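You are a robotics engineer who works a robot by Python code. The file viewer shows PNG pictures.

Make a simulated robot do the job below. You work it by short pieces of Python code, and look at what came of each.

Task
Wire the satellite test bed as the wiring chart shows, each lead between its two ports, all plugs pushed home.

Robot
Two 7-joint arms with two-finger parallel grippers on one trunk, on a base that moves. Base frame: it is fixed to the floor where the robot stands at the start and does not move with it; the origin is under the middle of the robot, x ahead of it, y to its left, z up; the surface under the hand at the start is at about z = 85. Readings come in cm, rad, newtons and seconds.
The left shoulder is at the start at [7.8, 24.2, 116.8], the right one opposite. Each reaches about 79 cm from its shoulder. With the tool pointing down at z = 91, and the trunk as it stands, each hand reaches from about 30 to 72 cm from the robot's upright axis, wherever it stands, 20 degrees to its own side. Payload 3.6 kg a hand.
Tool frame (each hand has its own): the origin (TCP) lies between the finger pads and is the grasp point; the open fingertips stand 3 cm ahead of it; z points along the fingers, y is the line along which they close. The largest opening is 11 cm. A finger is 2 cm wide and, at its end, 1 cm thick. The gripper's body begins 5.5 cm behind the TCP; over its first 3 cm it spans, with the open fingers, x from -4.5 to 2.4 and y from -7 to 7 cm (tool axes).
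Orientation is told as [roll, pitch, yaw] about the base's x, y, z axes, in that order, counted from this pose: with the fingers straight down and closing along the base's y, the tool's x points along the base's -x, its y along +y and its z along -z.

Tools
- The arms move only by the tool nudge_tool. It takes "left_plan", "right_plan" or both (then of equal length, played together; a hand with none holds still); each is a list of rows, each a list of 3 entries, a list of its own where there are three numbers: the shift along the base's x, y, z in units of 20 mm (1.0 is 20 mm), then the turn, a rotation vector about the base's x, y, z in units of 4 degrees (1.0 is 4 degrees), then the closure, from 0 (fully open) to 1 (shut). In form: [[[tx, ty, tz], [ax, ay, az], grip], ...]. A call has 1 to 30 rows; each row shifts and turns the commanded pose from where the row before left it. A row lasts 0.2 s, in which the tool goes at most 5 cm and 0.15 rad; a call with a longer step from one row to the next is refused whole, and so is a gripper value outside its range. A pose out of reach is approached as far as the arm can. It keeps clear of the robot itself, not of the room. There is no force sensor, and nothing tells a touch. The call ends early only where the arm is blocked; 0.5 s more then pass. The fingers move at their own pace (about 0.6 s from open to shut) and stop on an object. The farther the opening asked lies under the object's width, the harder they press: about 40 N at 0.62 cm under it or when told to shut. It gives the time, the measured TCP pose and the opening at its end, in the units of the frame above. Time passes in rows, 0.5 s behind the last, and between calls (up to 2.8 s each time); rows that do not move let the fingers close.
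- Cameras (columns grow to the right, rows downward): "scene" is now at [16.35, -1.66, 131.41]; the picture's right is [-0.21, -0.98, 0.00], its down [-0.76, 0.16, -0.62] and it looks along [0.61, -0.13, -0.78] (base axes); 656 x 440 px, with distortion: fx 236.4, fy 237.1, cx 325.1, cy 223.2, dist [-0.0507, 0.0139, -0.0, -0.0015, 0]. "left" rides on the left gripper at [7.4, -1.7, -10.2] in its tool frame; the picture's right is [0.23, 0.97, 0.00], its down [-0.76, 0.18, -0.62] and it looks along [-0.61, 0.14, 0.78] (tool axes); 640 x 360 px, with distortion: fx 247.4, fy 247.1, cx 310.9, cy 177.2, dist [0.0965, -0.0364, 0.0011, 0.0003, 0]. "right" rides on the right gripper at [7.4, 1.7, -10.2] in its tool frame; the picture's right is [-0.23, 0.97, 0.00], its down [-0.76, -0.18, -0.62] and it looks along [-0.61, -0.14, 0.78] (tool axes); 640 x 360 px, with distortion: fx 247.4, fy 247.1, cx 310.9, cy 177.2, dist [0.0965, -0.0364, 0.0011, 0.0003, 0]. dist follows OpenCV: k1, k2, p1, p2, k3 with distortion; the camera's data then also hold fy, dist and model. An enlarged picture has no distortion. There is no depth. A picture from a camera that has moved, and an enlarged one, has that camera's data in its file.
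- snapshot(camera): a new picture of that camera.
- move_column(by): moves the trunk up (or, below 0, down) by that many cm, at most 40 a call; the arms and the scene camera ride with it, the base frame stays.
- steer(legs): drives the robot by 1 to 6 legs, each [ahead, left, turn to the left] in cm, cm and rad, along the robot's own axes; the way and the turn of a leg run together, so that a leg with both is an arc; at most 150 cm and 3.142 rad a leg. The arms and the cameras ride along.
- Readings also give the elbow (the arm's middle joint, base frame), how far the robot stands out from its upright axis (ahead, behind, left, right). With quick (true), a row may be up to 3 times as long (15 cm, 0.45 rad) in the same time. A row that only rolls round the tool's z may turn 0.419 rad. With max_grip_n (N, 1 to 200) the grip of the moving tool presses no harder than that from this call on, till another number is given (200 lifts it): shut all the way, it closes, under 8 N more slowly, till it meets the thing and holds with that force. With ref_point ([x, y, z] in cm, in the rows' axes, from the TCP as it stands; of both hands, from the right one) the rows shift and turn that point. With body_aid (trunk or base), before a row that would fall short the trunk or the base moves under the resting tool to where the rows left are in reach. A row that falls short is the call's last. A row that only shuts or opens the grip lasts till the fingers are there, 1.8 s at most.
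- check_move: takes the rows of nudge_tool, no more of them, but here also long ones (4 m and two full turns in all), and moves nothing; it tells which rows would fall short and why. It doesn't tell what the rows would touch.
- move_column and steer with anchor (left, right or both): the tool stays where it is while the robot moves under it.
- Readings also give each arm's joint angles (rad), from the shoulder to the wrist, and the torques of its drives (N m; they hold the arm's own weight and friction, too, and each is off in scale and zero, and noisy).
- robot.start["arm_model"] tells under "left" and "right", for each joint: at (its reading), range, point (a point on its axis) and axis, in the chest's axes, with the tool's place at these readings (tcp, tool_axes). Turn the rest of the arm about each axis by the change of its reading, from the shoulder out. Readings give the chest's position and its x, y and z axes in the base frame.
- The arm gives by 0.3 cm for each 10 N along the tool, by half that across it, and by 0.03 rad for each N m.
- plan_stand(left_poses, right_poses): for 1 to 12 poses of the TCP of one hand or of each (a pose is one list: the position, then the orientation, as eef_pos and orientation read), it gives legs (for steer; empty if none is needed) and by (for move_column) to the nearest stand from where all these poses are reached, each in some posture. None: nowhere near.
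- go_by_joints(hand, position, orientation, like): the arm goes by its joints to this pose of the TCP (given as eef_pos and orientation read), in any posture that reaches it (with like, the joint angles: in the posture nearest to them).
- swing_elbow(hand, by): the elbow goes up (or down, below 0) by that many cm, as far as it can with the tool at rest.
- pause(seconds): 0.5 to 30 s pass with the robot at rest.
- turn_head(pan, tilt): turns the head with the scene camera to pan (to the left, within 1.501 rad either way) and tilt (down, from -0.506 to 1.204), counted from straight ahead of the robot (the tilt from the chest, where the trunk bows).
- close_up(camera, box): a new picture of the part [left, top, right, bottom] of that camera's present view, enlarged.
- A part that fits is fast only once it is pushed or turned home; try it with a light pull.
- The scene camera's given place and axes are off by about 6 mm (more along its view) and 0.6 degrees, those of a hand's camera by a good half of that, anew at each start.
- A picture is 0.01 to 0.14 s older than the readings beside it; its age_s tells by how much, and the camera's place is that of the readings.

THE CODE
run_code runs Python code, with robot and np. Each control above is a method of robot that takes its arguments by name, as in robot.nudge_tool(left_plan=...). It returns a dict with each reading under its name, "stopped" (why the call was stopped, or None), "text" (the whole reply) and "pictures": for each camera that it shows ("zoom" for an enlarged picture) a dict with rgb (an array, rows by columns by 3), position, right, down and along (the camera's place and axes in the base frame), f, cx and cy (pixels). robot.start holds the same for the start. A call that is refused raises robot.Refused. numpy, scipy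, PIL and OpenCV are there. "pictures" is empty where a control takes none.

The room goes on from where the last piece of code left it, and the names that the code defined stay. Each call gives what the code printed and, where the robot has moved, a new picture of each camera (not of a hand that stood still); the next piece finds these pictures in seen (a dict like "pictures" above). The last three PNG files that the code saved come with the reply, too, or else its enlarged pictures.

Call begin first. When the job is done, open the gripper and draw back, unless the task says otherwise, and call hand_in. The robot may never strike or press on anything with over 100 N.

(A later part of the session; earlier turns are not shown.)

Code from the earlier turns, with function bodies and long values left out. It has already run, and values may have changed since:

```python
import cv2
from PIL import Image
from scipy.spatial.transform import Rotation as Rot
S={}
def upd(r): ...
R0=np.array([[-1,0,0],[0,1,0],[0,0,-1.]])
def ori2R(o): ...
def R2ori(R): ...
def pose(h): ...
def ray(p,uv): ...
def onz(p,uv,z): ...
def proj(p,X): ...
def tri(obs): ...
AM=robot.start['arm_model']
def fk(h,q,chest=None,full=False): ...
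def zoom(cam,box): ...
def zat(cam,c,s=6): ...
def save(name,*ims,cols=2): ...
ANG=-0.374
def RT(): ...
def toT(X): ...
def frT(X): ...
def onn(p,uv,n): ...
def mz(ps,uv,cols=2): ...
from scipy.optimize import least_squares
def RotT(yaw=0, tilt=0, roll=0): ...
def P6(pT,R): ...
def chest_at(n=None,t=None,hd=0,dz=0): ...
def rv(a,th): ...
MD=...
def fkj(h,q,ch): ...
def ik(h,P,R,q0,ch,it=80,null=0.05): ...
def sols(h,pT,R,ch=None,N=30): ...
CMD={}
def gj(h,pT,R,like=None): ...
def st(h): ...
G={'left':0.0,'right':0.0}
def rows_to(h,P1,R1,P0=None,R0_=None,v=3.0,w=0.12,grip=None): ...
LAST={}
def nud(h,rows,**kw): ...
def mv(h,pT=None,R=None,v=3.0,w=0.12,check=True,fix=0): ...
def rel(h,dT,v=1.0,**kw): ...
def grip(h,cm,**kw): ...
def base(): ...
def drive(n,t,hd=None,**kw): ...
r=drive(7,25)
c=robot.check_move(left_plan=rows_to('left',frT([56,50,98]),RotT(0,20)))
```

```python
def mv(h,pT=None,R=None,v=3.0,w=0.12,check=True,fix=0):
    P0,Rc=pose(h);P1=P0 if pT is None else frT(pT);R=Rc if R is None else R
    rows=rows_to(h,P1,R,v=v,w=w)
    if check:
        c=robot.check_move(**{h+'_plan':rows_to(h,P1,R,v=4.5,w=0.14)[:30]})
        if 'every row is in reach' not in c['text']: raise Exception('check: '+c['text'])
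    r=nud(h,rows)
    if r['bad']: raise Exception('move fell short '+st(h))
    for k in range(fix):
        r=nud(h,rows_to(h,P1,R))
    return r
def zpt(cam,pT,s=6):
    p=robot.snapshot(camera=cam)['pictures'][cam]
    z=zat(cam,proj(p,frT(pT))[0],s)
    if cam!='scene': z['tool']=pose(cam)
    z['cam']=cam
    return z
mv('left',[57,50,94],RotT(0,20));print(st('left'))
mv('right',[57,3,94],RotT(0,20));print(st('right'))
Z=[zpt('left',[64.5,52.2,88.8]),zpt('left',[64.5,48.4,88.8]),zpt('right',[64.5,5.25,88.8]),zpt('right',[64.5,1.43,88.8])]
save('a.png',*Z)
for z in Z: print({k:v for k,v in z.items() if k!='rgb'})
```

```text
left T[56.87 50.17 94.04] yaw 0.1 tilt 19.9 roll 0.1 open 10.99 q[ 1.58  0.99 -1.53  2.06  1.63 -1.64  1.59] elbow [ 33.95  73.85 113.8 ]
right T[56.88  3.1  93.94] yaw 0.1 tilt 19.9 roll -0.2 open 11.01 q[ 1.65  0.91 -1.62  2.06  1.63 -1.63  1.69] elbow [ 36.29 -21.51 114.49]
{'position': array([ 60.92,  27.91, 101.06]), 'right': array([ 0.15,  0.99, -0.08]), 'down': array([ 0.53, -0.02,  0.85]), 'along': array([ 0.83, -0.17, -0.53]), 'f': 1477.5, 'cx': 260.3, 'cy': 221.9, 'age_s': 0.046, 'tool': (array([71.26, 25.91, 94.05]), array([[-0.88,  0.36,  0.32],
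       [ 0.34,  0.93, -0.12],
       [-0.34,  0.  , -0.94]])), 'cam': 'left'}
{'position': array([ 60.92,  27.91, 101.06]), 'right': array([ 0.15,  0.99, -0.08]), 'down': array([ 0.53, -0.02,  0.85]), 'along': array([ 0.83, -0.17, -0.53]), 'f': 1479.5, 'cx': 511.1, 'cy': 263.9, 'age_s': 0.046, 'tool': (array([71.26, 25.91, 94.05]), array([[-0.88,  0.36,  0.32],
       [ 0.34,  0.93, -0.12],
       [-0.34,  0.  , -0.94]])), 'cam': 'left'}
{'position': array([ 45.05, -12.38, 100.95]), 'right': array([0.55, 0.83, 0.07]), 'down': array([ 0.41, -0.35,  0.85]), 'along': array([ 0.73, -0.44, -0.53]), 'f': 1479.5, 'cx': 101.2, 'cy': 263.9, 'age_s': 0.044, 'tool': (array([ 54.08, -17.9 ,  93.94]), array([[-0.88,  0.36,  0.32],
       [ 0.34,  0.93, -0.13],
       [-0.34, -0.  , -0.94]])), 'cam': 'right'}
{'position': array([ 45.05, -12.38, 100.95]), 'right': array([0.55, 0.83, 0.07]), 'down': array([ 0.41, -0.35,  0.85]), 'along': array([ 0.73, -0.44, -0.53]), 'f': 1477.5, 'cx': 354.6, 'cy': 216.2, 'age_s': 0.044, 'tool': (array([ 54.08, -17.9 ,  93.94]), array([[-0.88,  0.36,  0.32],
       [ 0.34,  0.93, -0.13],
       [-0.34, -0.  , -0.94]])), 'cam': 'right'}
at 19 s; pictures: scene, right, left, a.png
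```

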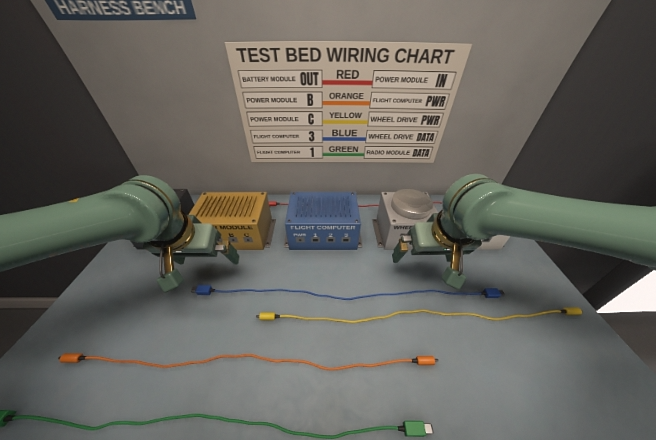

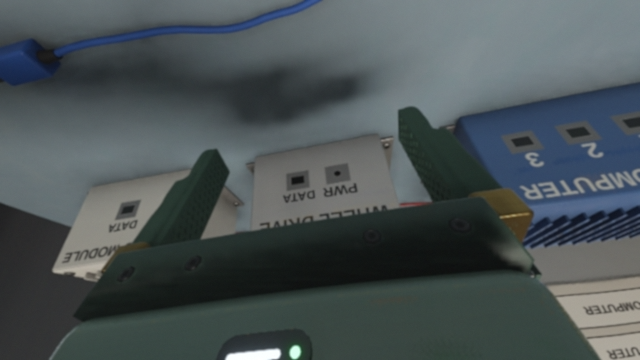

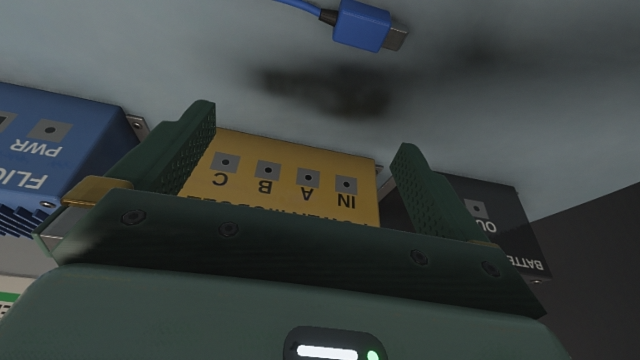

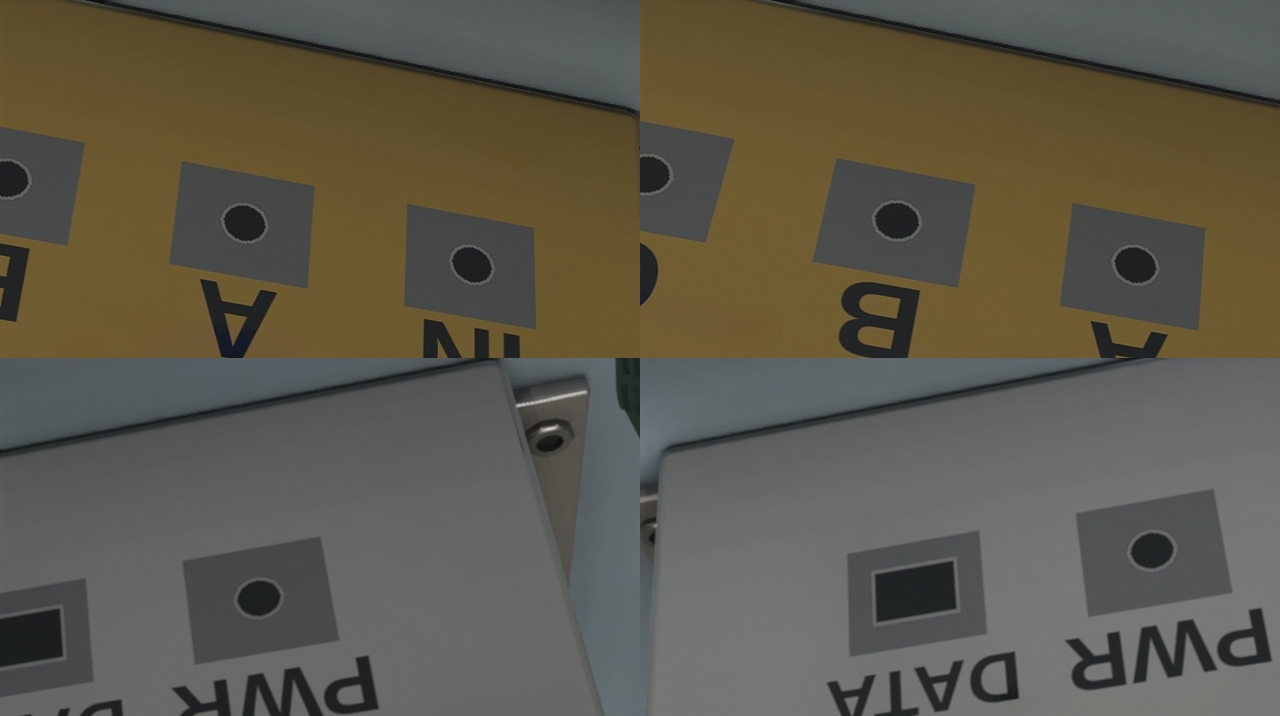

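```python
PORT=dict(OUT=[64.5,72,88.8],IN=[64.5,56.06,88.8],A=[64.5,52.24,88.8],B=[64.5,48.42,88.8],C=[64.5,44.64,88.8],FP=[64.5,31.52,88.8],F1=[64.5,27.73,88.8],F2=[64.5,23.9,88.8],F3=[64.5,20.11,88.8],WP=[64.5,5.25,88.8],WD=[64.5,1.43,88.8],RD=[64.5,-16.11,88.8])
print(onn(seen['left'],(477,208),64.5))
PORT['OUT'][1]=onn(seen['left'],(477,208),64.5)[0][1]
def rect(p,cT,e1,e2,w,h,ppc=100):
    # picture resampled on the plane through cT: columns along e1, rows along e2 (table frame)
    a=(np.arange(int(w*ppc))-(int(w*ppc)-1)/2)/ppc;b=(np.arange(int(h*ppc))-(int(h*ppc)-1)/2)/ppc
    X=np.array(cT)+a[None,:,None]*np.array(e1)+b[:,None,None]*np.array(e2)
    Xc=frT(X.reshape(-1,3))-p['position']
    if p.get('dist') is None:
        zc=Xc@p['along'];uv=np.stack([p['f']*(Xc@p['right'])/zc+p['cx'],p['f']*(Xc@p['down'])/zc+p['cy']],1)
    else: uv=proj(p,frT(X.reshape(-1,3)))
    uv=uv.reshape(len(b),len(a),2).astype(np.float32)
    return cv2.remap(p['rgb'],uv[...,0],uv[...,1],cv2.INTER_CUBIC),X
def findport(p,cT,tol=1.2):
    im,X=rect(p,cT,[0,-1,0],[0,0,-1],3.6,3.6)
    g=cv2.GaussianBlur(im.astype(np.float32).max(2),(0,0),1.5)
    best=None
    lo=np.percentile(g[g>3],1) if (g>3).any() else 0
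    for f in (1.6,):
        th=lo*f+6
        n,lab,stt,cen=cv2.connectedComponentsWithStats((g<th).astype(np.uint8))
        for i in range(1,n):
            x,y,w,h,ar=stt[i]
            if x==0 or y==0 or x+w==360 or y+h==360: continue
            rnd=abs(w-h)<12 and 55<w<85 and abs(ar/(w*h)-0.785)<0.06
            rc=110<w<165 and 70<h<125 and ar/(w*h)>0.88
            d=np.hypot(*(cen[i]-179.5))/100
            if (rnd or rc) and d<tol and (best is None or d<best[0]): best=(d,cen[i],w,h)
    if best is None: return None,im
    c=np.array(cT)+np.array([0,-(best[1][0]-179.5)/100,-(best[1][1]-179.5)/100])
    return dict(c=c,uv=proj(p,frT(c))[0],w=best[2]/100,h=best[3]/100),im
OBS=[]
def obs_ports(h,names,show=False):
    p0=robot.snapshot(camera=h)['pictures'][h];ims=[]
    for nm in names:
        uv=proj(p0,frT(PORT[nm]))[0]
        if not(30<uv[0]<p0['rgb'].shape[1]-30 and 15<uv[1]<p0['rgb'].shape[0]-15): continue
        z=zat(h,uv,5);f,im=findport(z,PORT[nm]);ims.append(im)
        if f:
            OBS.append(dict(h=h,nm=nm,p={k:v for k,v in z.items() if k!='rgb'},uv=f['uv'],tool=pose(h) if h!='scene' else None,t=S['time']))
            if show: print(h,nm,f['c'],f['w'],f['h'])
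    return ims
ims=obs_ports('left',['OUT','IN','A','B','C','FP'],True)+obs_ports('right',['F2','F3','WP','WD','RD'],True)
save('a.png',*ims,cols=4)
```

```text
[[64.5  67.18 89.74]]
left OUT [64.5 67.1 89.8] 0.61 0.59
left C [64.5  44.18 89.72] 0.62 0.6
left FP [64.5  32.18 89.68] 0.62 0.6
right WD [64.5   0.69 89.61] 1.19 0.82
right RD [ 64.5  -15.63  89.52] 1.19 0.82
at 19 s; pictures: a.png
```

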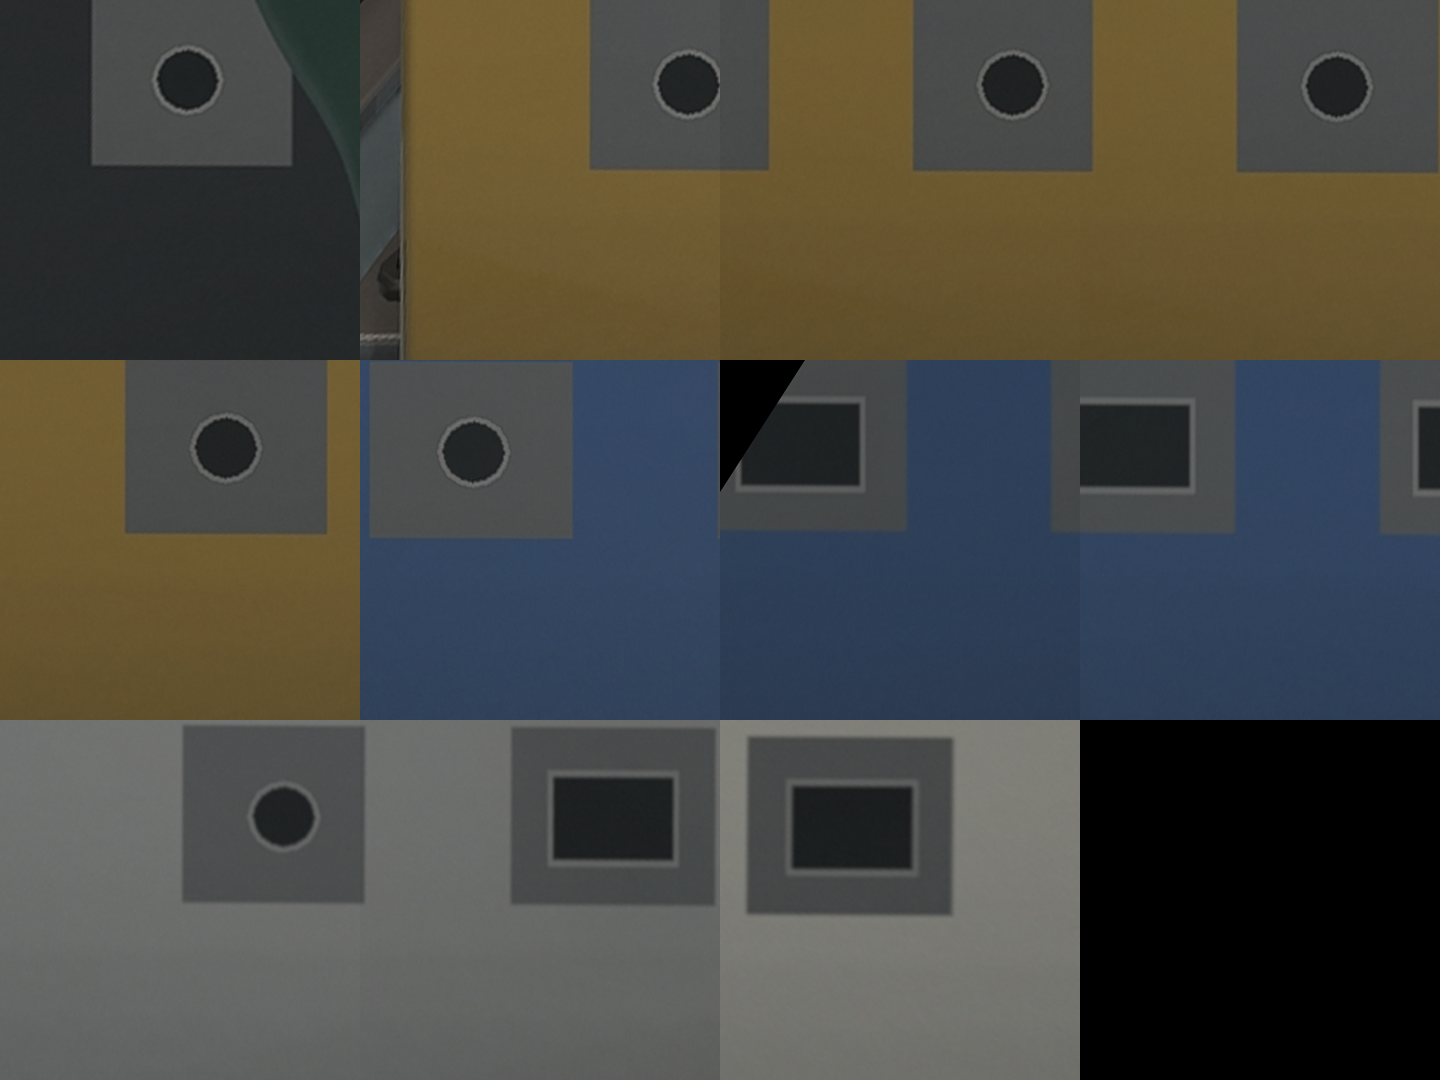

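```python
OBS.clear()
for k in PORT: PORT[k][0]=66.2;PORT[k][2]=88.5
PORT['OUT'][1]=onn(seen['left'],(477,208),66.2)[0][1]
for k in PORT:
    if k!='OUT': PORT[k][1]=PORT[k][1]-0.5
ims=obs_ports('left',['OUT','IN','A','B','C','FP'],True)+obs_ports('right',['F2','F3','WP','WD','RD'],True)
```

```text
left OUT [66.2  68.88 88.73] 0.66 0.65
left IN [66.2  55.17 88.69] 0.67 0.65
left A [66.2  51.39 88.68] 0.67 0.65
left B [66.2  47.59 88.66] 0.67 0.66
left C [66.2  43.8  88.65] 0.67 0.66
left FP [66.2  30.67 88.6 ] 0.68 0.66
right F2 [66.2  22.96 88.69] 1.3 0.91
right F3 [66.2  19.16 88.66] 1.29 0.9
right WP [66.2   4.14 88.57] 0.66 0.64
right WD [66.2   0.3  88.54] 1.3 0.89
right RD [ 66.2  -17.57  88.45] 1.3 0.89
at 19 s; pictures: 075_zoom.png, 076_zoom.png, 077_zoom.png
```

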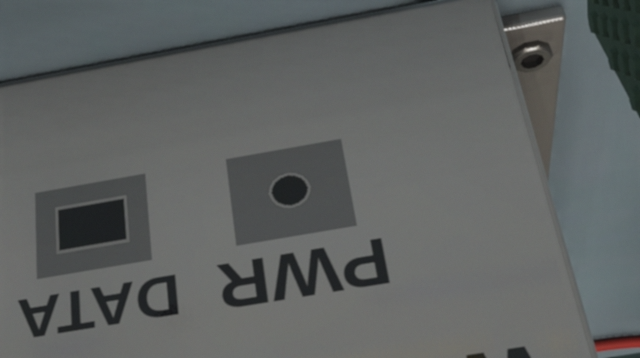

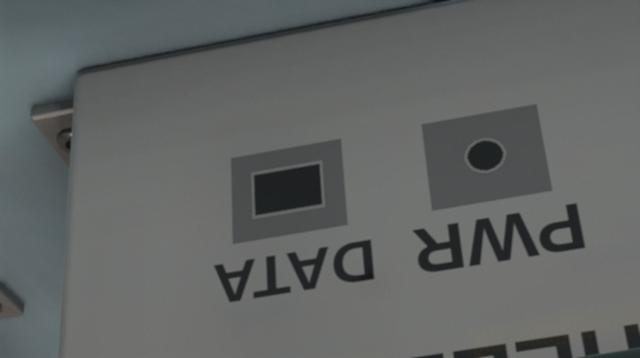

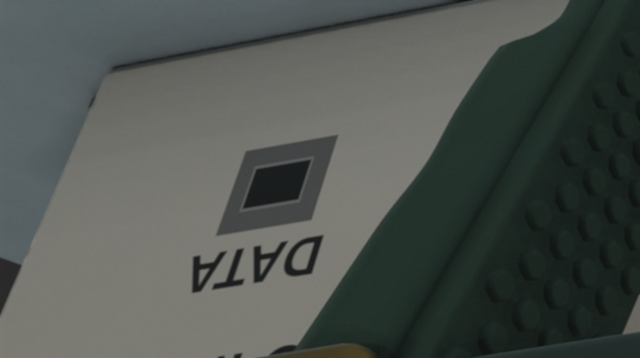

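```python
for o in OBS: PORT[o['nm']]=list(onn(o['p'],o['uv'],66.2)[0])
def tiny(): Image.new('RGB',(16,16)).save('t.png')
LP=[([56,50,93.5],0,20,20),([56,50,93.5],0,20,-20),([55,53,94],-35,20,0),([55,42,94],30,20,0),([58,48,93],0,3,0),([56,46,93],0,40,0),([50,42,100],0,15,0),([57,38,93],-20,25,10),([57,58,92],10,20,-5)]
for h in('left','right'):
    for pT,y,ti,ro in LP:
        if h=='right': pT=[pT[0],53-pT[1],pT[2]];y=-y;ro=-ro
        try: mv(h,pT,RotT(y,ti,ro))
        except Exception as e: print(h,pT,e);continue
        upd(robot.pause(seconds=0.5))
        n=len(OBS);obs_ports(h,['OUT','IN','A','B','C','FP','F1','F2','F3'] if h=='left' else ['FP','F1','F2','F3','WP','WD','RD'])
        print(h,pT,[o['nm'] for o in OBS[n:]])
tiny()
```

```text
left [56, 50, 93.5] ['OUT', 'IN', 'A', 'B', 'C']
left [56, 50, 93.5] ['IN', 'A', 'B', 'C', 'FP', 'F1', 'F2']
left [55, 53, 94] ['OUT', 'IN', 'A', 'B', 'C']
left [55, 42, 94] ['IN', 'A', 'B', 'C', 'FP']
left [58, 48, 93] ['OUT', 'IN', 'A', 'B', 'C', 'FP']
left [56, 46, 93] ['OUT', 'A', 'B', 'C', 'FP', 'F1']
left [50, 42, 100] ['OUT', 'IN', 'A', 'B', 'C', 'F2', 'F3']
left [57, 38, 93] ['IN', 'A', 'B', 'FP', 'F1']
left [57, 58, 92] ['OUT', 'IN', 'C']
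right [56, 3, 93.5] ['F3', 'WP', 'WD', 'RD']
right [56, 3, 93.5] ['FP', 'F1', 'F2', 'F3', 'WP', 'WD']
right [55, 0, 94] ['WP', 'WD']
right [55, 11, 94] ['F2', 'F3', 'WP', 'WD']
right [58, 5, 93] ['F2', 'F3', 'WP', 'WD', 'RD']
right [56, 7, 93] ['F1', 'F2', 'F3', 'WP', 'WD', 'RD']
right [50, 11, 100] ['FP', 'F3', 'WP', 'WD', 'RD']
right [57, 15, 93] ['F2', 'F3', 'WP', 'WD']
right [57, -5, 92] ['RD']
at 57 s; pictures: scene, right, left, t.png
```

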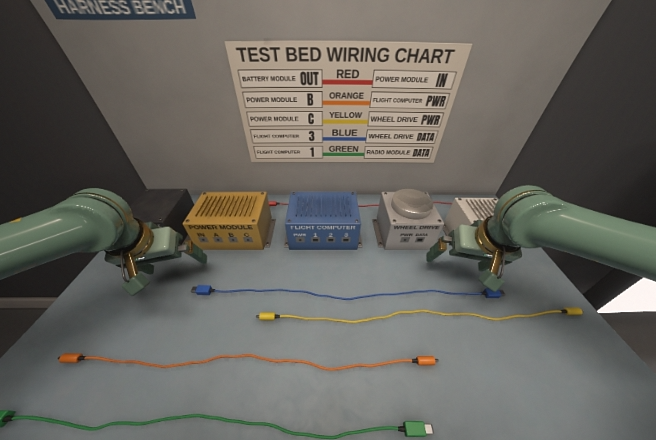

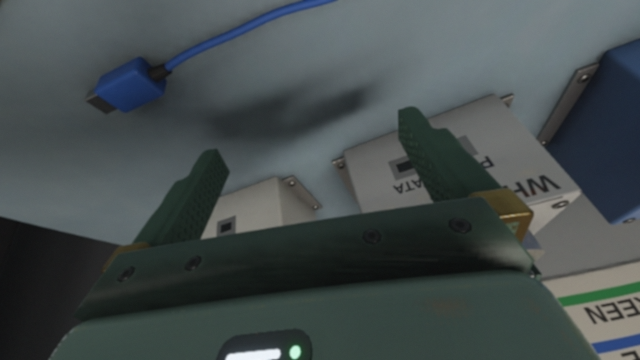

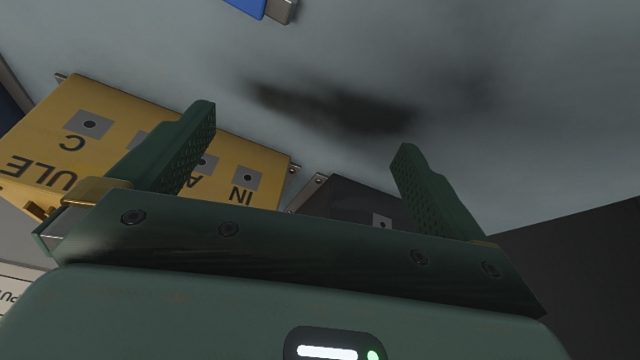

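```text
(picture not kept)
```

```python
names=list(PORT)
def cor(p,c):
    Rc=np.stack([p['right'],p['down'],p['along']],1)
    u,s,vt=np.linalg.svd(Rc);Rc=u@vt
    q=dict(p);q['position']=p['position']+Rc@c[:3];R2=Rc@Rot.from_rotvec(c[3:6]).as_matrix()
    q['right'],q['down'],q['along']=R2.T
    return q
def pj(p,X):
    d=X-p['position'];z=d@p['along'];return np.array([p['f']*(d@p['right'])/z+p['cx'],p['f']*(d@p['down'])/z+p['cy']]),z
def res(x):
    out=[]
    for o in OBS:
        c=x[:6] if o['h']=='left' else x[6:12]
        X=x[12+3*names.index(o['nm']):][:3]
        uv,z=pj(cor(o['p'],c),frT(X));out+=list((uv-o['uv'])*z/o['p']['f'])
    return np.r_[out,x[:3]*0.03,x[3:6]*2,x[6:9]*0.03,x[9:12]*2]
x0=np.r_[np.zeros(12),np.array([PORT[k] for k in names]).ravel()]
s=least_squares(res,x0,loss='soft_l1',f_scale=0.05)
np.set_printoptions(precision=3)
print(s.x[:6],s.x[6:12]);rr=res(s.x)[:-12].reshape(-1,2);print('rms',rr.std(0),np.abs(rr).max())
for i,k in enumerate(names): print(k,s.x[12+3*i:15+3*i])
for t in sorted(set((o['t'],o['h']) for o in OBS)):
    m=[i for i,o in enumerate(OBS) if (o['t'],o['h'])==t];print(t,rr[m].mean(0),rr[m].std(0))
cov=np.linalg.inv(s.jac.T@s.jac)*rr.var();print(np.sqrt(np.diag(cov))[:15])
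```

```text
[ 0.362  0.083 -0.202 -0.002 -0.015  0.002] [ 0.568 -0.126 -0.408  0.005 -0.006  0.004]
rms [0.044 0.059] 0.20141693209169395
OUT [66.391 68.973 88.775]
IN [66.236 55.276 88.759]
A [66.138 51.448 88.803]
B [66.074 47.651 88.816]
C [66.033 43.844 88.837]
FP [65.729 30.748 88.933]
F1 [65.688 26.96  88.902]
F2 [65.678 23.181 88.951]
F3 [65.6   19.394 88.982]
WP [65.512  4.65  88.852]
WD [65.483  0.867 88.824]
RD [ 65.054 -16.338  88.928]
(19.1, 'left') [ 0.055 -0.027] [0.021 0.008]
(19.1, 'right') [-0.026  0.038] [0.007 0.017]
(20.6, 'left') [-0.032  0.064] [0.021 0.013]
(22.7, 'left') [-0.041 -0.002] [0.025 0.025]
(24.9, 'left') [ 0.02  -0.012] [0.019 0.011]
(27.8, 'left') [-0.026  0.067] [0.007 0.01 ]
(29.9, 'left') [ 0.079 -0.04 ] [0.009 0.04 ]
(31.9, 'left') [ 0.022 -0.003] [0.032 0.02 ]
(33.6, 'left') [-0.003 -0.012] [0.014 0.016]
(35.5, 'left') [-0.019  0.052] [0.011 0.018]
(37.9, 'left') [-0.087 -0.131] [0.086 0.031]
(39.4, 'right') [ 0.008 -0.052] [0.014 0.028]
(41.4, 'right') [-0.001  0.08 ] [0.015 0.025]
(43.7, 'right') [0.04 0.07] [0.005 0.003]
(46.6, 'right') [-0.062 -0.034] [0.01 0.02]
(48.5, 'right') [-0.001  0.043] [0.036 0.014]
(50.6, 'right') [ 0.03  -0.092] [0.006 0.045]
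(52.2, 'right') [-0.014 -0.052] [0.026 0.043]
(54.1, 'right') [0.025 0.01 ] [0.013 0.011]
(56.5, 'right') [ 0.005 -0.109] [0. 0.]
[0.072 0.077 0.046 0.002 0.002 0.002 0.078 0.087 0.054 0.003 0.002 0.002 0.094 0.098 0.088]
at 57 s; pictures: none, as the robot has not moved
```

```python
keys=sorted(set((o['t'],o['h']) for o in OBS))
def res2(x):
    out=[];a,n0,z0=x[12:15];ts=x[15:27];pp=x[27:].reshape(-1,6);Rz=Rot.from_euler('z',a).as_matrix()
    for o in OBS:
        c=x[:6] if o['h']=='left' else x[6:12]
        X=Rz@np.array([n0,ts[names.index(o['nm'])],z0]);e=pp[keys.index((o['t'],o['h']))];T=o['tool'][0]
        X=T+e[:3]+(X-T)+np.cross(e[3:],X-T)
        uv,z=pj(cor(o['p'],c),X);out+=list((uv-o['uv'])*z/o['p']['f']/0.006)
    return np.r_[out,x[:3]/0.35,x[3:6]/0.007,x[6:9]/0.35,x[9:12]/0.007,(pp/np.array([.05,.05,.05,.002,.002,.002])).ravel()]
x0=np.r_[s.x[:12],-0.389,65.3,88.85,[PORT[k][1]+1 for k in names],np.zeros(6*len(keys))]
s2=least_squares(res2,x0,loss='soft_l1',f_scale=2,x_scale='jac',max_nfev=25)
x=s2.x;print(x[:6],x[6:12],x[12:15],x[15:27]);r_=res2(x);print(r_[:2*len(OBS)].std(),x[27:].reshape(-1,6).std(0))
print(np.sqrt(np.diag(np.linalg.inv(s2.jac.T@s2.jac)))[:16])
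```

```text
[ 0.333  0.08  -0.197 -0.002 -0.015  0.004] [ 0.362 -0.133 -0.461  0.006 -0.007  0.003] [-0.389 65.321 88.849] [ 69.885  56.174  52.386  48.596  44.8    31.678  27.862  24.056  20.261   5.43    1.66  -15.718]
0.4544419174233487 [0.047 0.069 0.05  0.001 0.001 0.001]
[0.068 0.068 0.069 0.002 0.002 0.001 0.08  0.074 0.068 0.002 0.002 0.001 0.002 0.072 0.06  0.161]
at 57 s; pictures: none, as the robot has not moved
```

```python
ANG=float(x[12]);CC={'left':x[:6].copy(),'right':x[6:12].copy(),'scene':np.zeros(6)}
PN,PZ=float(x[13]),float(x[14])
PORT={k:np.array([PN,x[15+i],PZ]) for i,k in enumerate(names)}
def snap(cam): return cor(robot.snapshot(camera=cam)['pictures'][cam],CC[cam])
def zpt(cam,pT,s=6):
    p=snap(cam);z=cor(zat(cam,proj(p,frT(pT))[0],s),CC[cam])
    if cam!='scene': z['tool']=pose(cam)
    z['cam']=cam
    return z
print(base())
mv('right',[50,-2,105],RotT(0,20))
mv('left',[58,53,96],RotT(0,0))
v1=zpt('left',[53,53.3,85.7],4)
mv('left',[53,47,95],RotT(-80,0))
v2=zpt('left',[53,53.3,85.7],4)
save('a.png',v1,v2)
```

```text
[ 6.377 24.919  0.913]
at 62 s; pictures: scene, right, left, a.png
```

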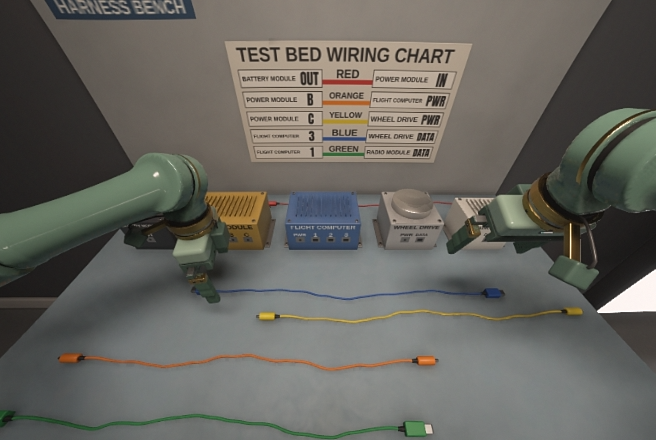

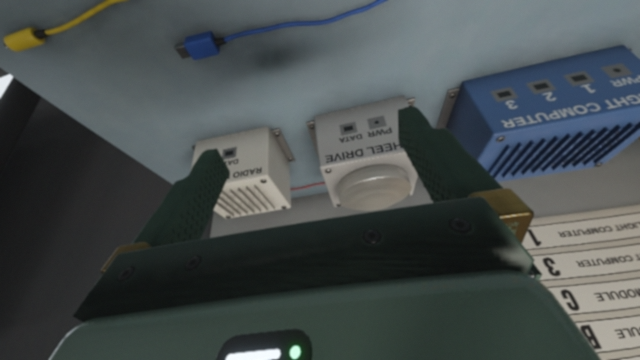

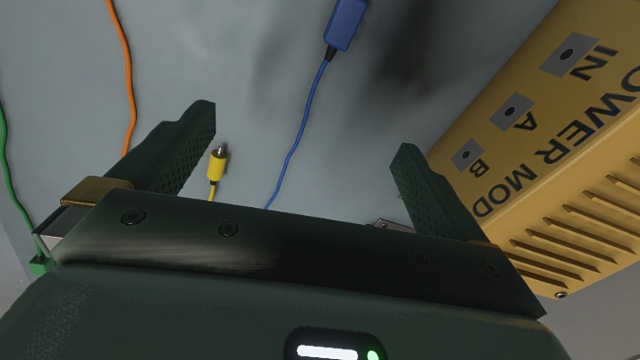

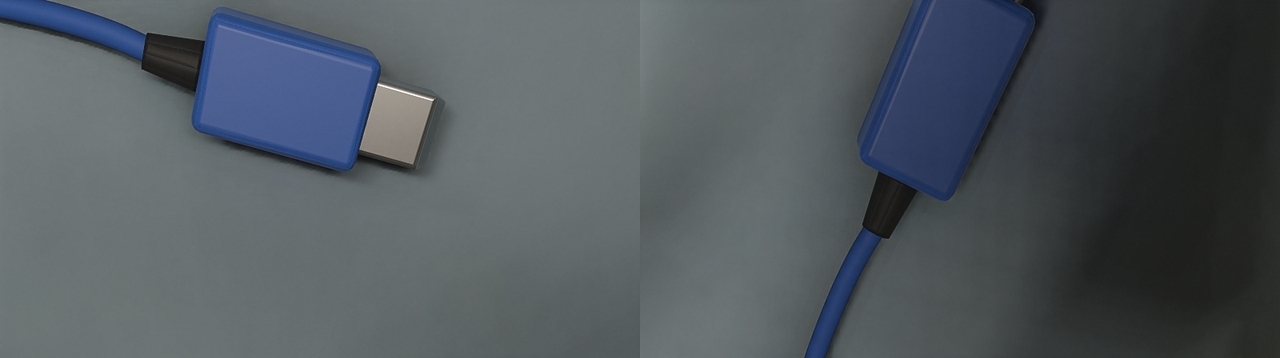

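```python
mv('left',[53,53,93],RotT(-88,15))
v3=zpt('left',[53,53.3,85.7],4)
mv('left',[51,53.3,91],RotT(0,35))
v4=zpt('left',[53,53.3,85.7],3)
V=[v1,v2,v3,v4]
save('a.png',v3,v4)
def grid(im,X,ax=(0,1),step=1.0):
    im=im.copy()
    for d,a in enumerate(ax):
        v=X[:,0,a] if d==0 else X[0,:,a]
        k=np.floor(v/step);idx=np.nonzero(np.diff(k))[0]
        for i in idx:
            val=max(k[i],k[i+1])*step
            if d==0: im[i,::4]=(255,255,255);cv2.putText(im,f'{val:g}',(2,i-2),0,0.4,(255,255,0),1)
            else: im[::4,i]=(255,255,255);cv2.putText(im,f'{val:g}',(i+2,12),0,0.4,(255,255,0),1)
    return im
def top(p,cT,w=7,h=5,ppc=80,step=1.0,gain=1.5):
    im,X=rect(p,cT,[0,-1,0],[-1,0,0],w,h,ppc);return grid(np.clip(im*gain,0,255).astype(np.uint8),X,step=step)
save('b.png',*[top(v,[53,53.3,86.4]) for v in V])
```

```text
at 67 s; pictures: scene, left, a.png, b.png
```

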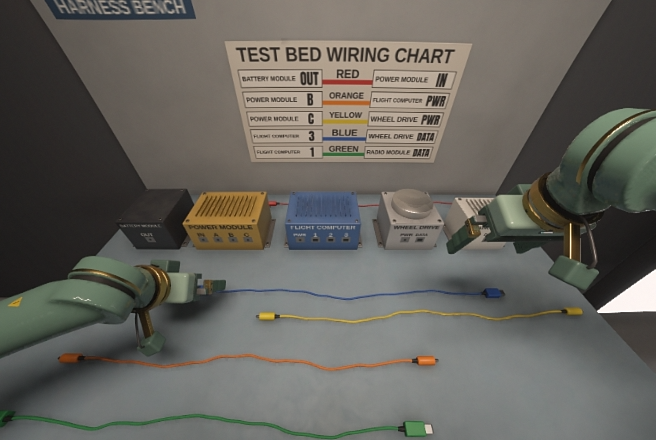

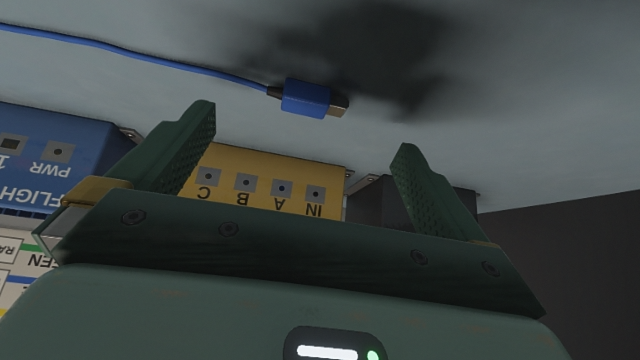

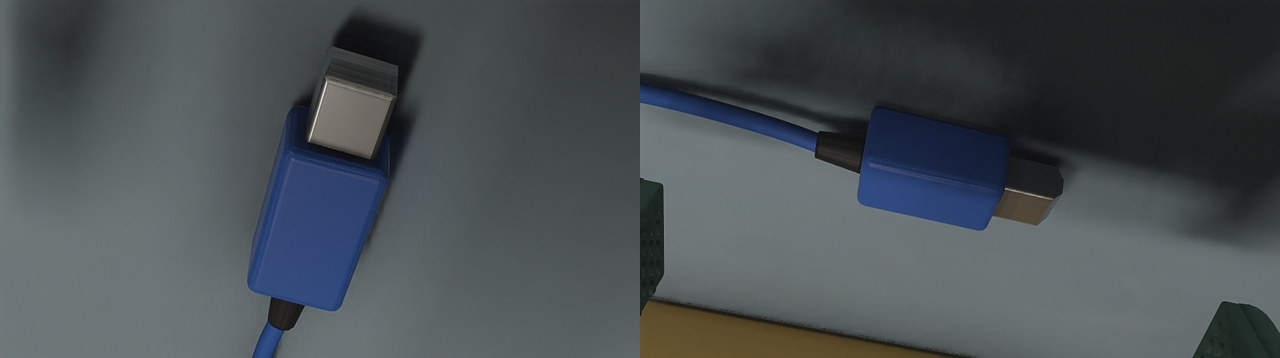

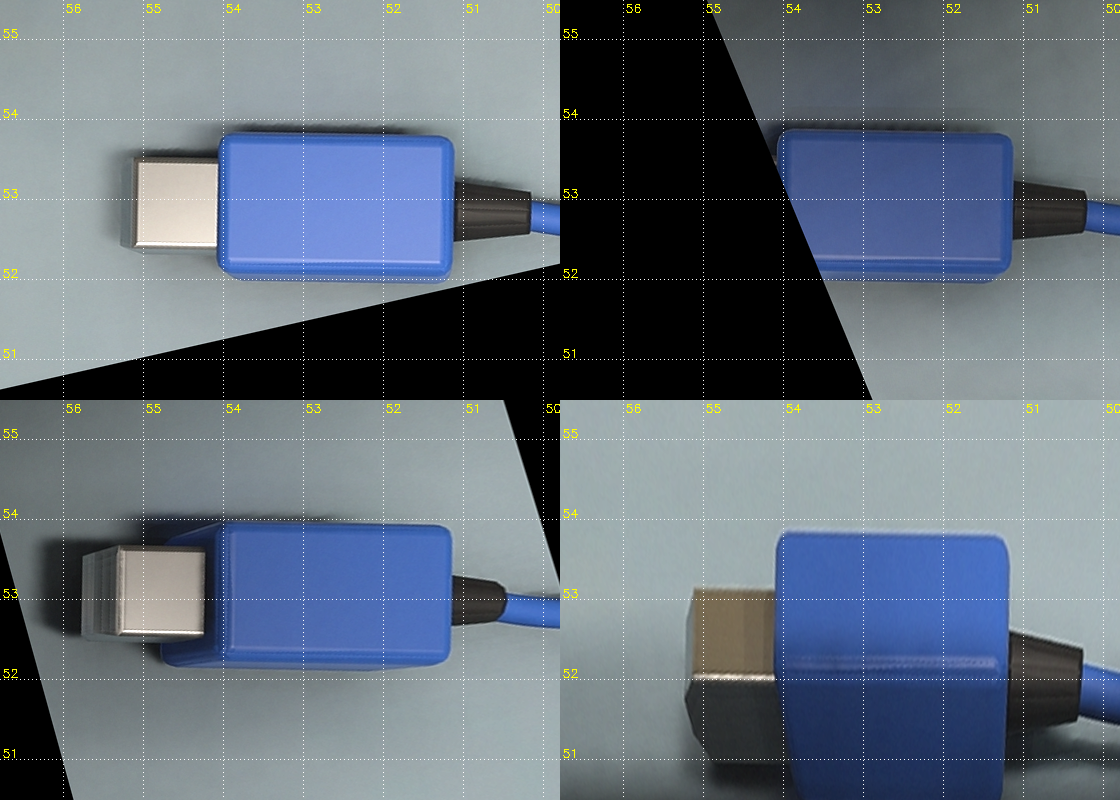

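```python
TZ=85.0;TILT=14
def plugR(yaw,pitch=0,roll=0): return Rot.from_euler('xyz',[roll,-pitch,yaw],degrees=True).as_matrix()
def wire_pts(kind):
    L=[]
    def box(x0,x1,w,h):
        c=[(y,z) for y,z in[(w,h),(-w,h),(-w,-h),(w,-h)]]
        for i in range(4):
            L.append([(x0,*c[i]),(x1,*c[i])])
            for x_ in(x0,x1): L.append([(x_,*c[i]),(x_,*c[(i+1)%4])])
    def cyl(x0,x1,r):
        a=np.linspace(0,2*np.pi,25)
        for x_ in(x0,x1): L.append([(x_,r*np.cos(b),r*np.sin(b)) for b in a])
    D=DIM[kind]
    if kind=='usb': box(-D['L'],0,0.9,0.7);box(0,D['tip']-0.2,0.6,0.4);box(D['tip'],D['tip'],0.5,0.25)
    else: cyl(-D['L'],0,D['r']);cyl(0,D['tip']-0.15,D['pr']);cyl(D['tip'],D['tip'],0.12)
    return L
DIM={'usb':dict(L=2.95,tip=1.2,r=0.7),'bar':dict(L=3.0,tip=1.0,r=0.75,pr=0.28)}
def overlay(p,kind,fT,RpT,gain=1.5,im=None):
    # fT: centre of the body's front face (table frame)
    im=np.clip(p['rgb']*gain,0,255).astype(np.uint8) if im is None else im
    for l in wire_pts(kind):
        uv=proj(p,frT(np.array(l)@RpT.T+fT));cv2.polylines(im,[np.round(uv*8).astype(np.int32)],False,(255,0,255),1,cv2.LINE_AA,3)
    return im
save('a.png',*[overlay(v,'usb',np.array([52.97,54.06,85.7]),plugR(88.7)) for v in (v1,v4)])
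def grasp_pose(fT,yaw,kind,tilt=TILT,back=1.7,clear=0.1):
    R=RotT(yaw,tilt);d=plugR(yaw)[:,0];tip=np.array(fT,float)-back*d;tip[2]=TZ+clear+np.sin(np.radians(abs(tilt)))
    return tip-3*toT(R[:,2]),R
mv('left',[46,58,108],RotT(0,15))
mv('right',[48,0,108],RotT(0,15))
drive(6,54,0)
gp,gR=grasp_pose([52.97,54.06,85.7],88.7,'usb')
mv('right',gp+[0,-6,14],gR);print(st('right'))
grip('right',5)
mv('right',gp+[0,0,4],gR);print(st('right'))
w1=zpt('right',[53,53,85.7],3)
save('b.png',overlay(w1,'usb',np.array([52.97,54.06,85.7]),plugR(88.7)),top(w1,[53,53.3,86.4]))
```

```text
base [ 5.87  54.874  0.512] None
right T[ 52.94   45.526 102.26 ] yaw 88.8 tilt 13.8 roll 0.2 open 11.01 q[ 1.538  0.567 -1.18   1.864  2.243 -2.039  0.405] elbow [ 41.761  15.764 111.95 ]
right T[52.854 51.618 92.43 ] yaw 88.8 tilt 14.2 roll 0.0 open 4.94 q[ 1.311  0.396 -1.216  1.772  1.897 -1.913  0.342] elbow [ 41.654  21.037 105.2  ]
at 77 s; pictures: scene, right, left, a.png, b.png
```

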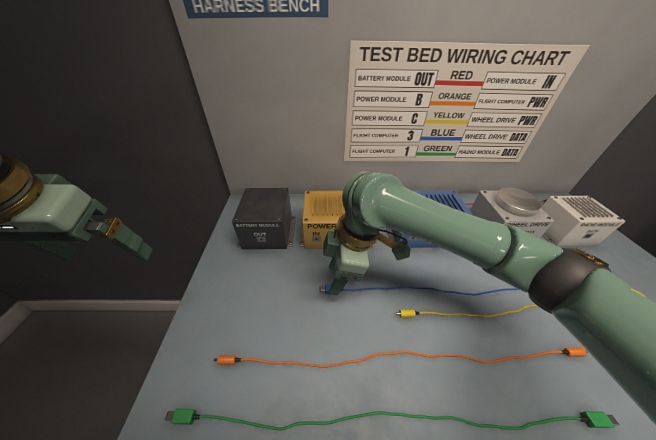

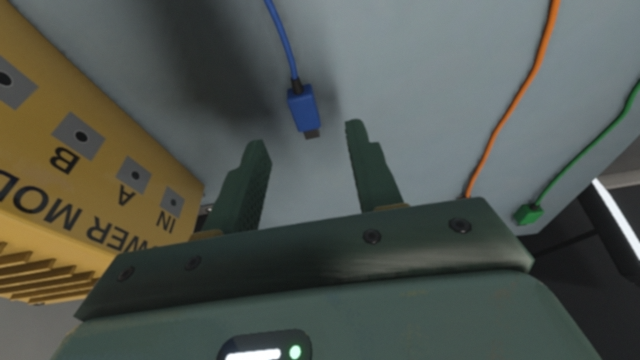

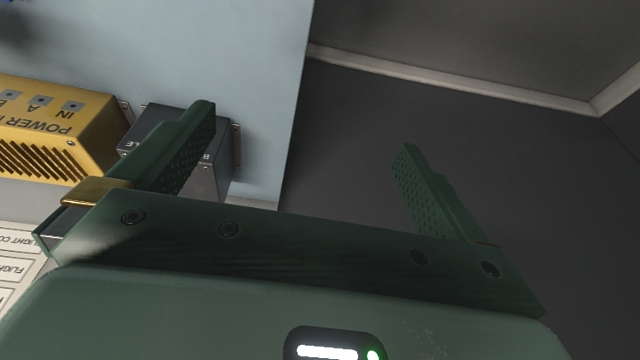

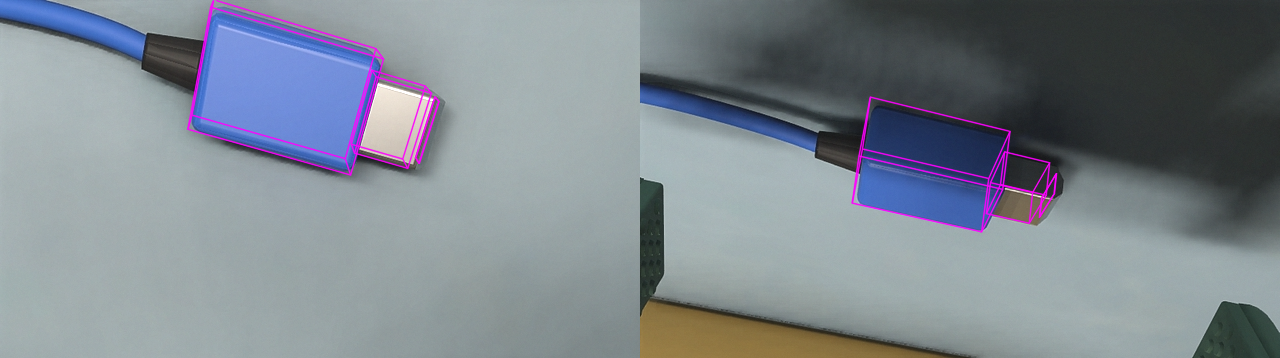

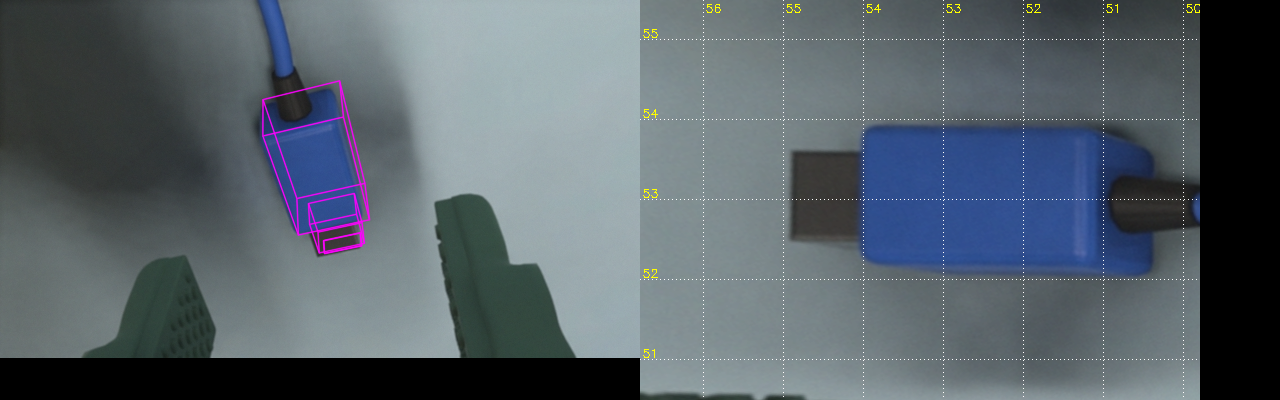

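```python
def front(p,cT,w=6,h=6,ppc=80,step=1.0,gain=1.5):
    im,X=rect(p,cT,[0,-1,0],[0,0,-1],w,h,ppc);return grid(np.clip(im*gain,0,255).astype(np.uint8),X,ax=(2,1),step=step)
def side(p,cT,w=7,h=5,ppc=80,step=1.0,gain=1.5):
    im,X=rect(p,cT,[1,0,0],[0,0,-1],w,h,ppc);return grid(np.clip(im*gain,0,255).astype(np.uint8),X,ax=(2,0),step=step)
save('a.png',front(cor(Z[0],CC['left']),[PN,52.4,87.3]),front(cor(Z[3],CC['right']),[PN,1.7,87.3]),front(v4,[52.97-0.9,53,86],w=6,h=3,step=0.5),cols=3)
```

```text
at 77 s; pictures: a.png
```

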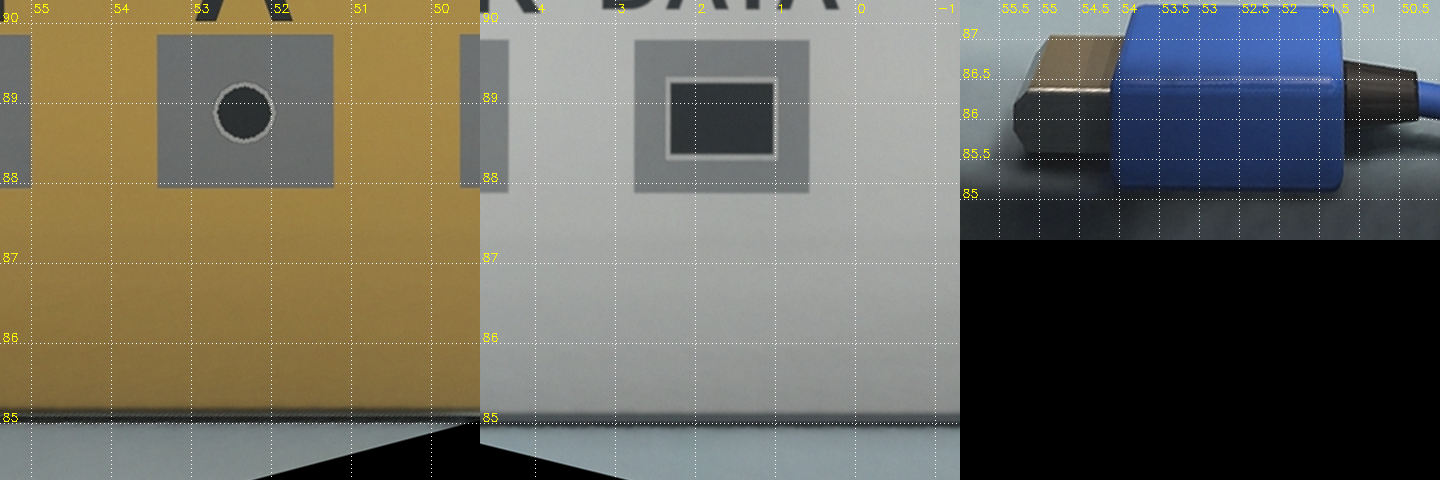

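```python
DIM['usb']['tip']=1.3;TZ=85.02
gp,gR=grasp_pose([53.04,54.03,85.72],89.3,'usb')
grip('right',3.6)
mv('right',gp+[0,0,1],gR,v=1.5);print(st('right'),gp)
mv('right',gp,gR,v=0.6);print(st('right'))
w2=zpt('right',[53,53,85.7],3)
grip('right',0);upd(robot.pause(seconds=0.5));print(st('right'))
w3=zpt('right',[53,53,85.7],3)
save('b.png',overlay(w2,'usb',np.array([53.04,54.03,85.72]),plugR(89.3)),overlay(w3,'usb',np.array([53.04,54.03,85.72]),plugR(89.3)))
```

```text
right T[53.196 51.812 89.26 ] yaw 89.4 tilt 14.2 roll 0.3 open 3.56 q[ 1.243  0.387 -1.222  1.731  1.815 -1.869  0.265] elbow [ 40.822  21.193 102.94 ] [53.01  51.604 88.273]
right T[52.904 51.574 88.15 ] yaw 89.6 tilt 13.6 roll -0.3 open 3.56 q[ 1.223  0.393 -1.23   1.74   1.78  -1.857  0.26 ] elbow [ 40.901  20.923 102.55 ]
right T[52.945 51.579 88.14 ] yaw 89.6 tilt 13.6 roll -0.3 open 1.71 q[ 1.223  0.393 -1.23   1.738  1.78  -1.857  0.258] elbow [ 40.901  20.923 102.55 ]
at 81 s; pictures: scene, right, b.png
```

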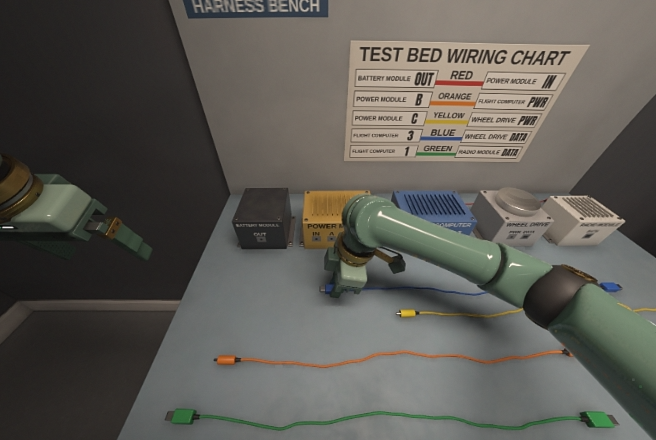

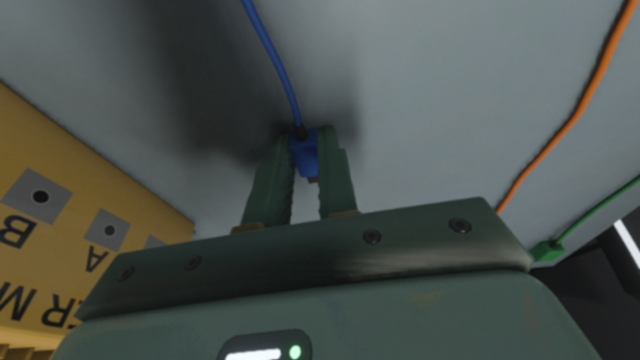

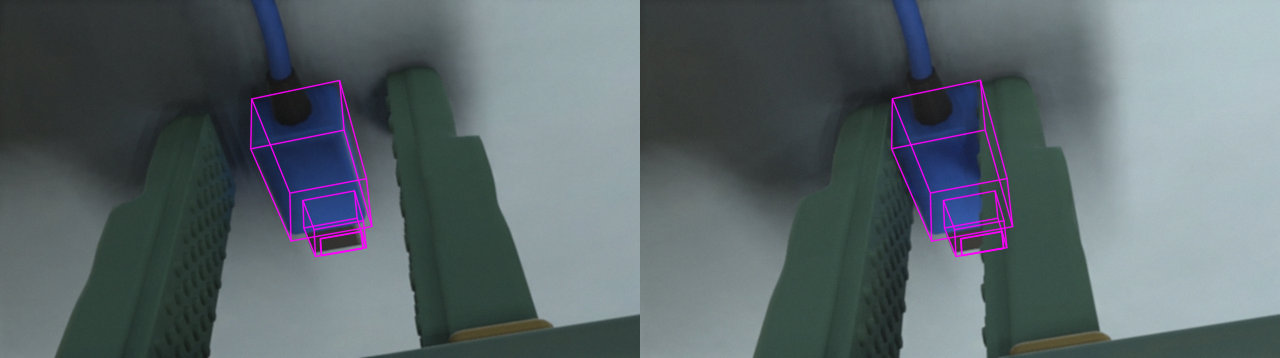

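```python
HELD={}
def poseT(h):
    P,R=pose(h);return toT(P),RT().T@R
def set_held(h,fT,RpT,kind):
    P,R=poseT(h);HELD[h]=dict(f=R.T@(np.array(fT)-P),R=R.T@RpT,kind=kind)
def plug_now(h):
    P,R=poseT(h);H=HELD[h];return P+R@H['f'],R@H['R']
def tool_for(h,fT,RpT):
    H=HELD[h];R=RpT@H['R'].T;return np.array(fT)-R@H['f'],RT()@R
def mvp(h,fT,yaw=0,pitch=0,roll=0,**kw):
    P,R=tool_for(h,fT,plugR(yaw,pitch,roll));return mv(h,P,R,**kw)
def pst(h):
    f,R=plug_now(h);e=Rot.from_matrix(R).as_euler('xyz',degrees=True)
    return f"plug face {f} yaw {e[2]:.1f} pitch {-e[1]:.1f} roll {e[0]:.1f} open {S[h+'_opening']}"
set_held('right',[53.0,54.03,85.72],plugR(89.6),'usb');print(HELD)
rel('right',[0,0,7],v=1.5)
mvp('right',[56,42,94],45,v=2)
mvp('right',[57,24,92],0,v=2)
mvp('right',PORT['F3']+[-4,0,0],0,v=1.5)
print(st('right'),pst('right'))
for pT,R in[([56,45,92],RotT(-90,35)),([56,40,91],RotT(-90,35))]:
    print(sols('left',pT,R)[:3]);print(robot.check_move(left_plan=rows_to('left',frT(pT),R,v=4.5,w=0.14))['text'])
```

```text
{'right': {'f': array([-1.811, -0.026,  2.93 ]), 'R': array([[-0.972, -0.001, -0.236],
       [ 0.   ,  1.   , -0.005],
       [ 0.236, -0.005, -0.972]]), 'kind': 'usb'}}
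right T[58.925 20.215 91.17 ] yaw 0.0 tilt 13.8 roll -0.6 open 1.72 q[ 1.3    1.072 -1.22   1.794  1.709 -1.677  1.211] elbow [ 30.548   4.23  110.   ] plug face [61.381 20.167 88.755] yaw 0.0 pitch 0.1 roll -0.3 open 1.72
[(array([ 1.454,  0.202, -1.471,  1.462, -1.952,  1.182,  2.422]), np.float64(0.5795080257303962), array([ 43.966,  82.229, 108.092])), (array([ 1.244,  0.15 , -1.18 ,  1.461,  1.714, -1.461, -0.017]), np.float64(0.5517270537449528), array([ 42.049,  80.804, 102.718]))]
every row is in reach
[(array([ 1.466,  0.044, -1.517,  1.3  , -1.926,  1.13 ,  2.438]), np.float64(0.44572160215102796), array([ 44.202,  77.285, 108.286])), (array([ 1.256, -0.   , -1.21 ,  1.3  ,  1.658, -1.41 , -0.042]), np.float64(0.40137415128648973), array([ 42.142,  76.069, 102.984]))]
every row is in reach
at 88 s; pictures: scene, right
```

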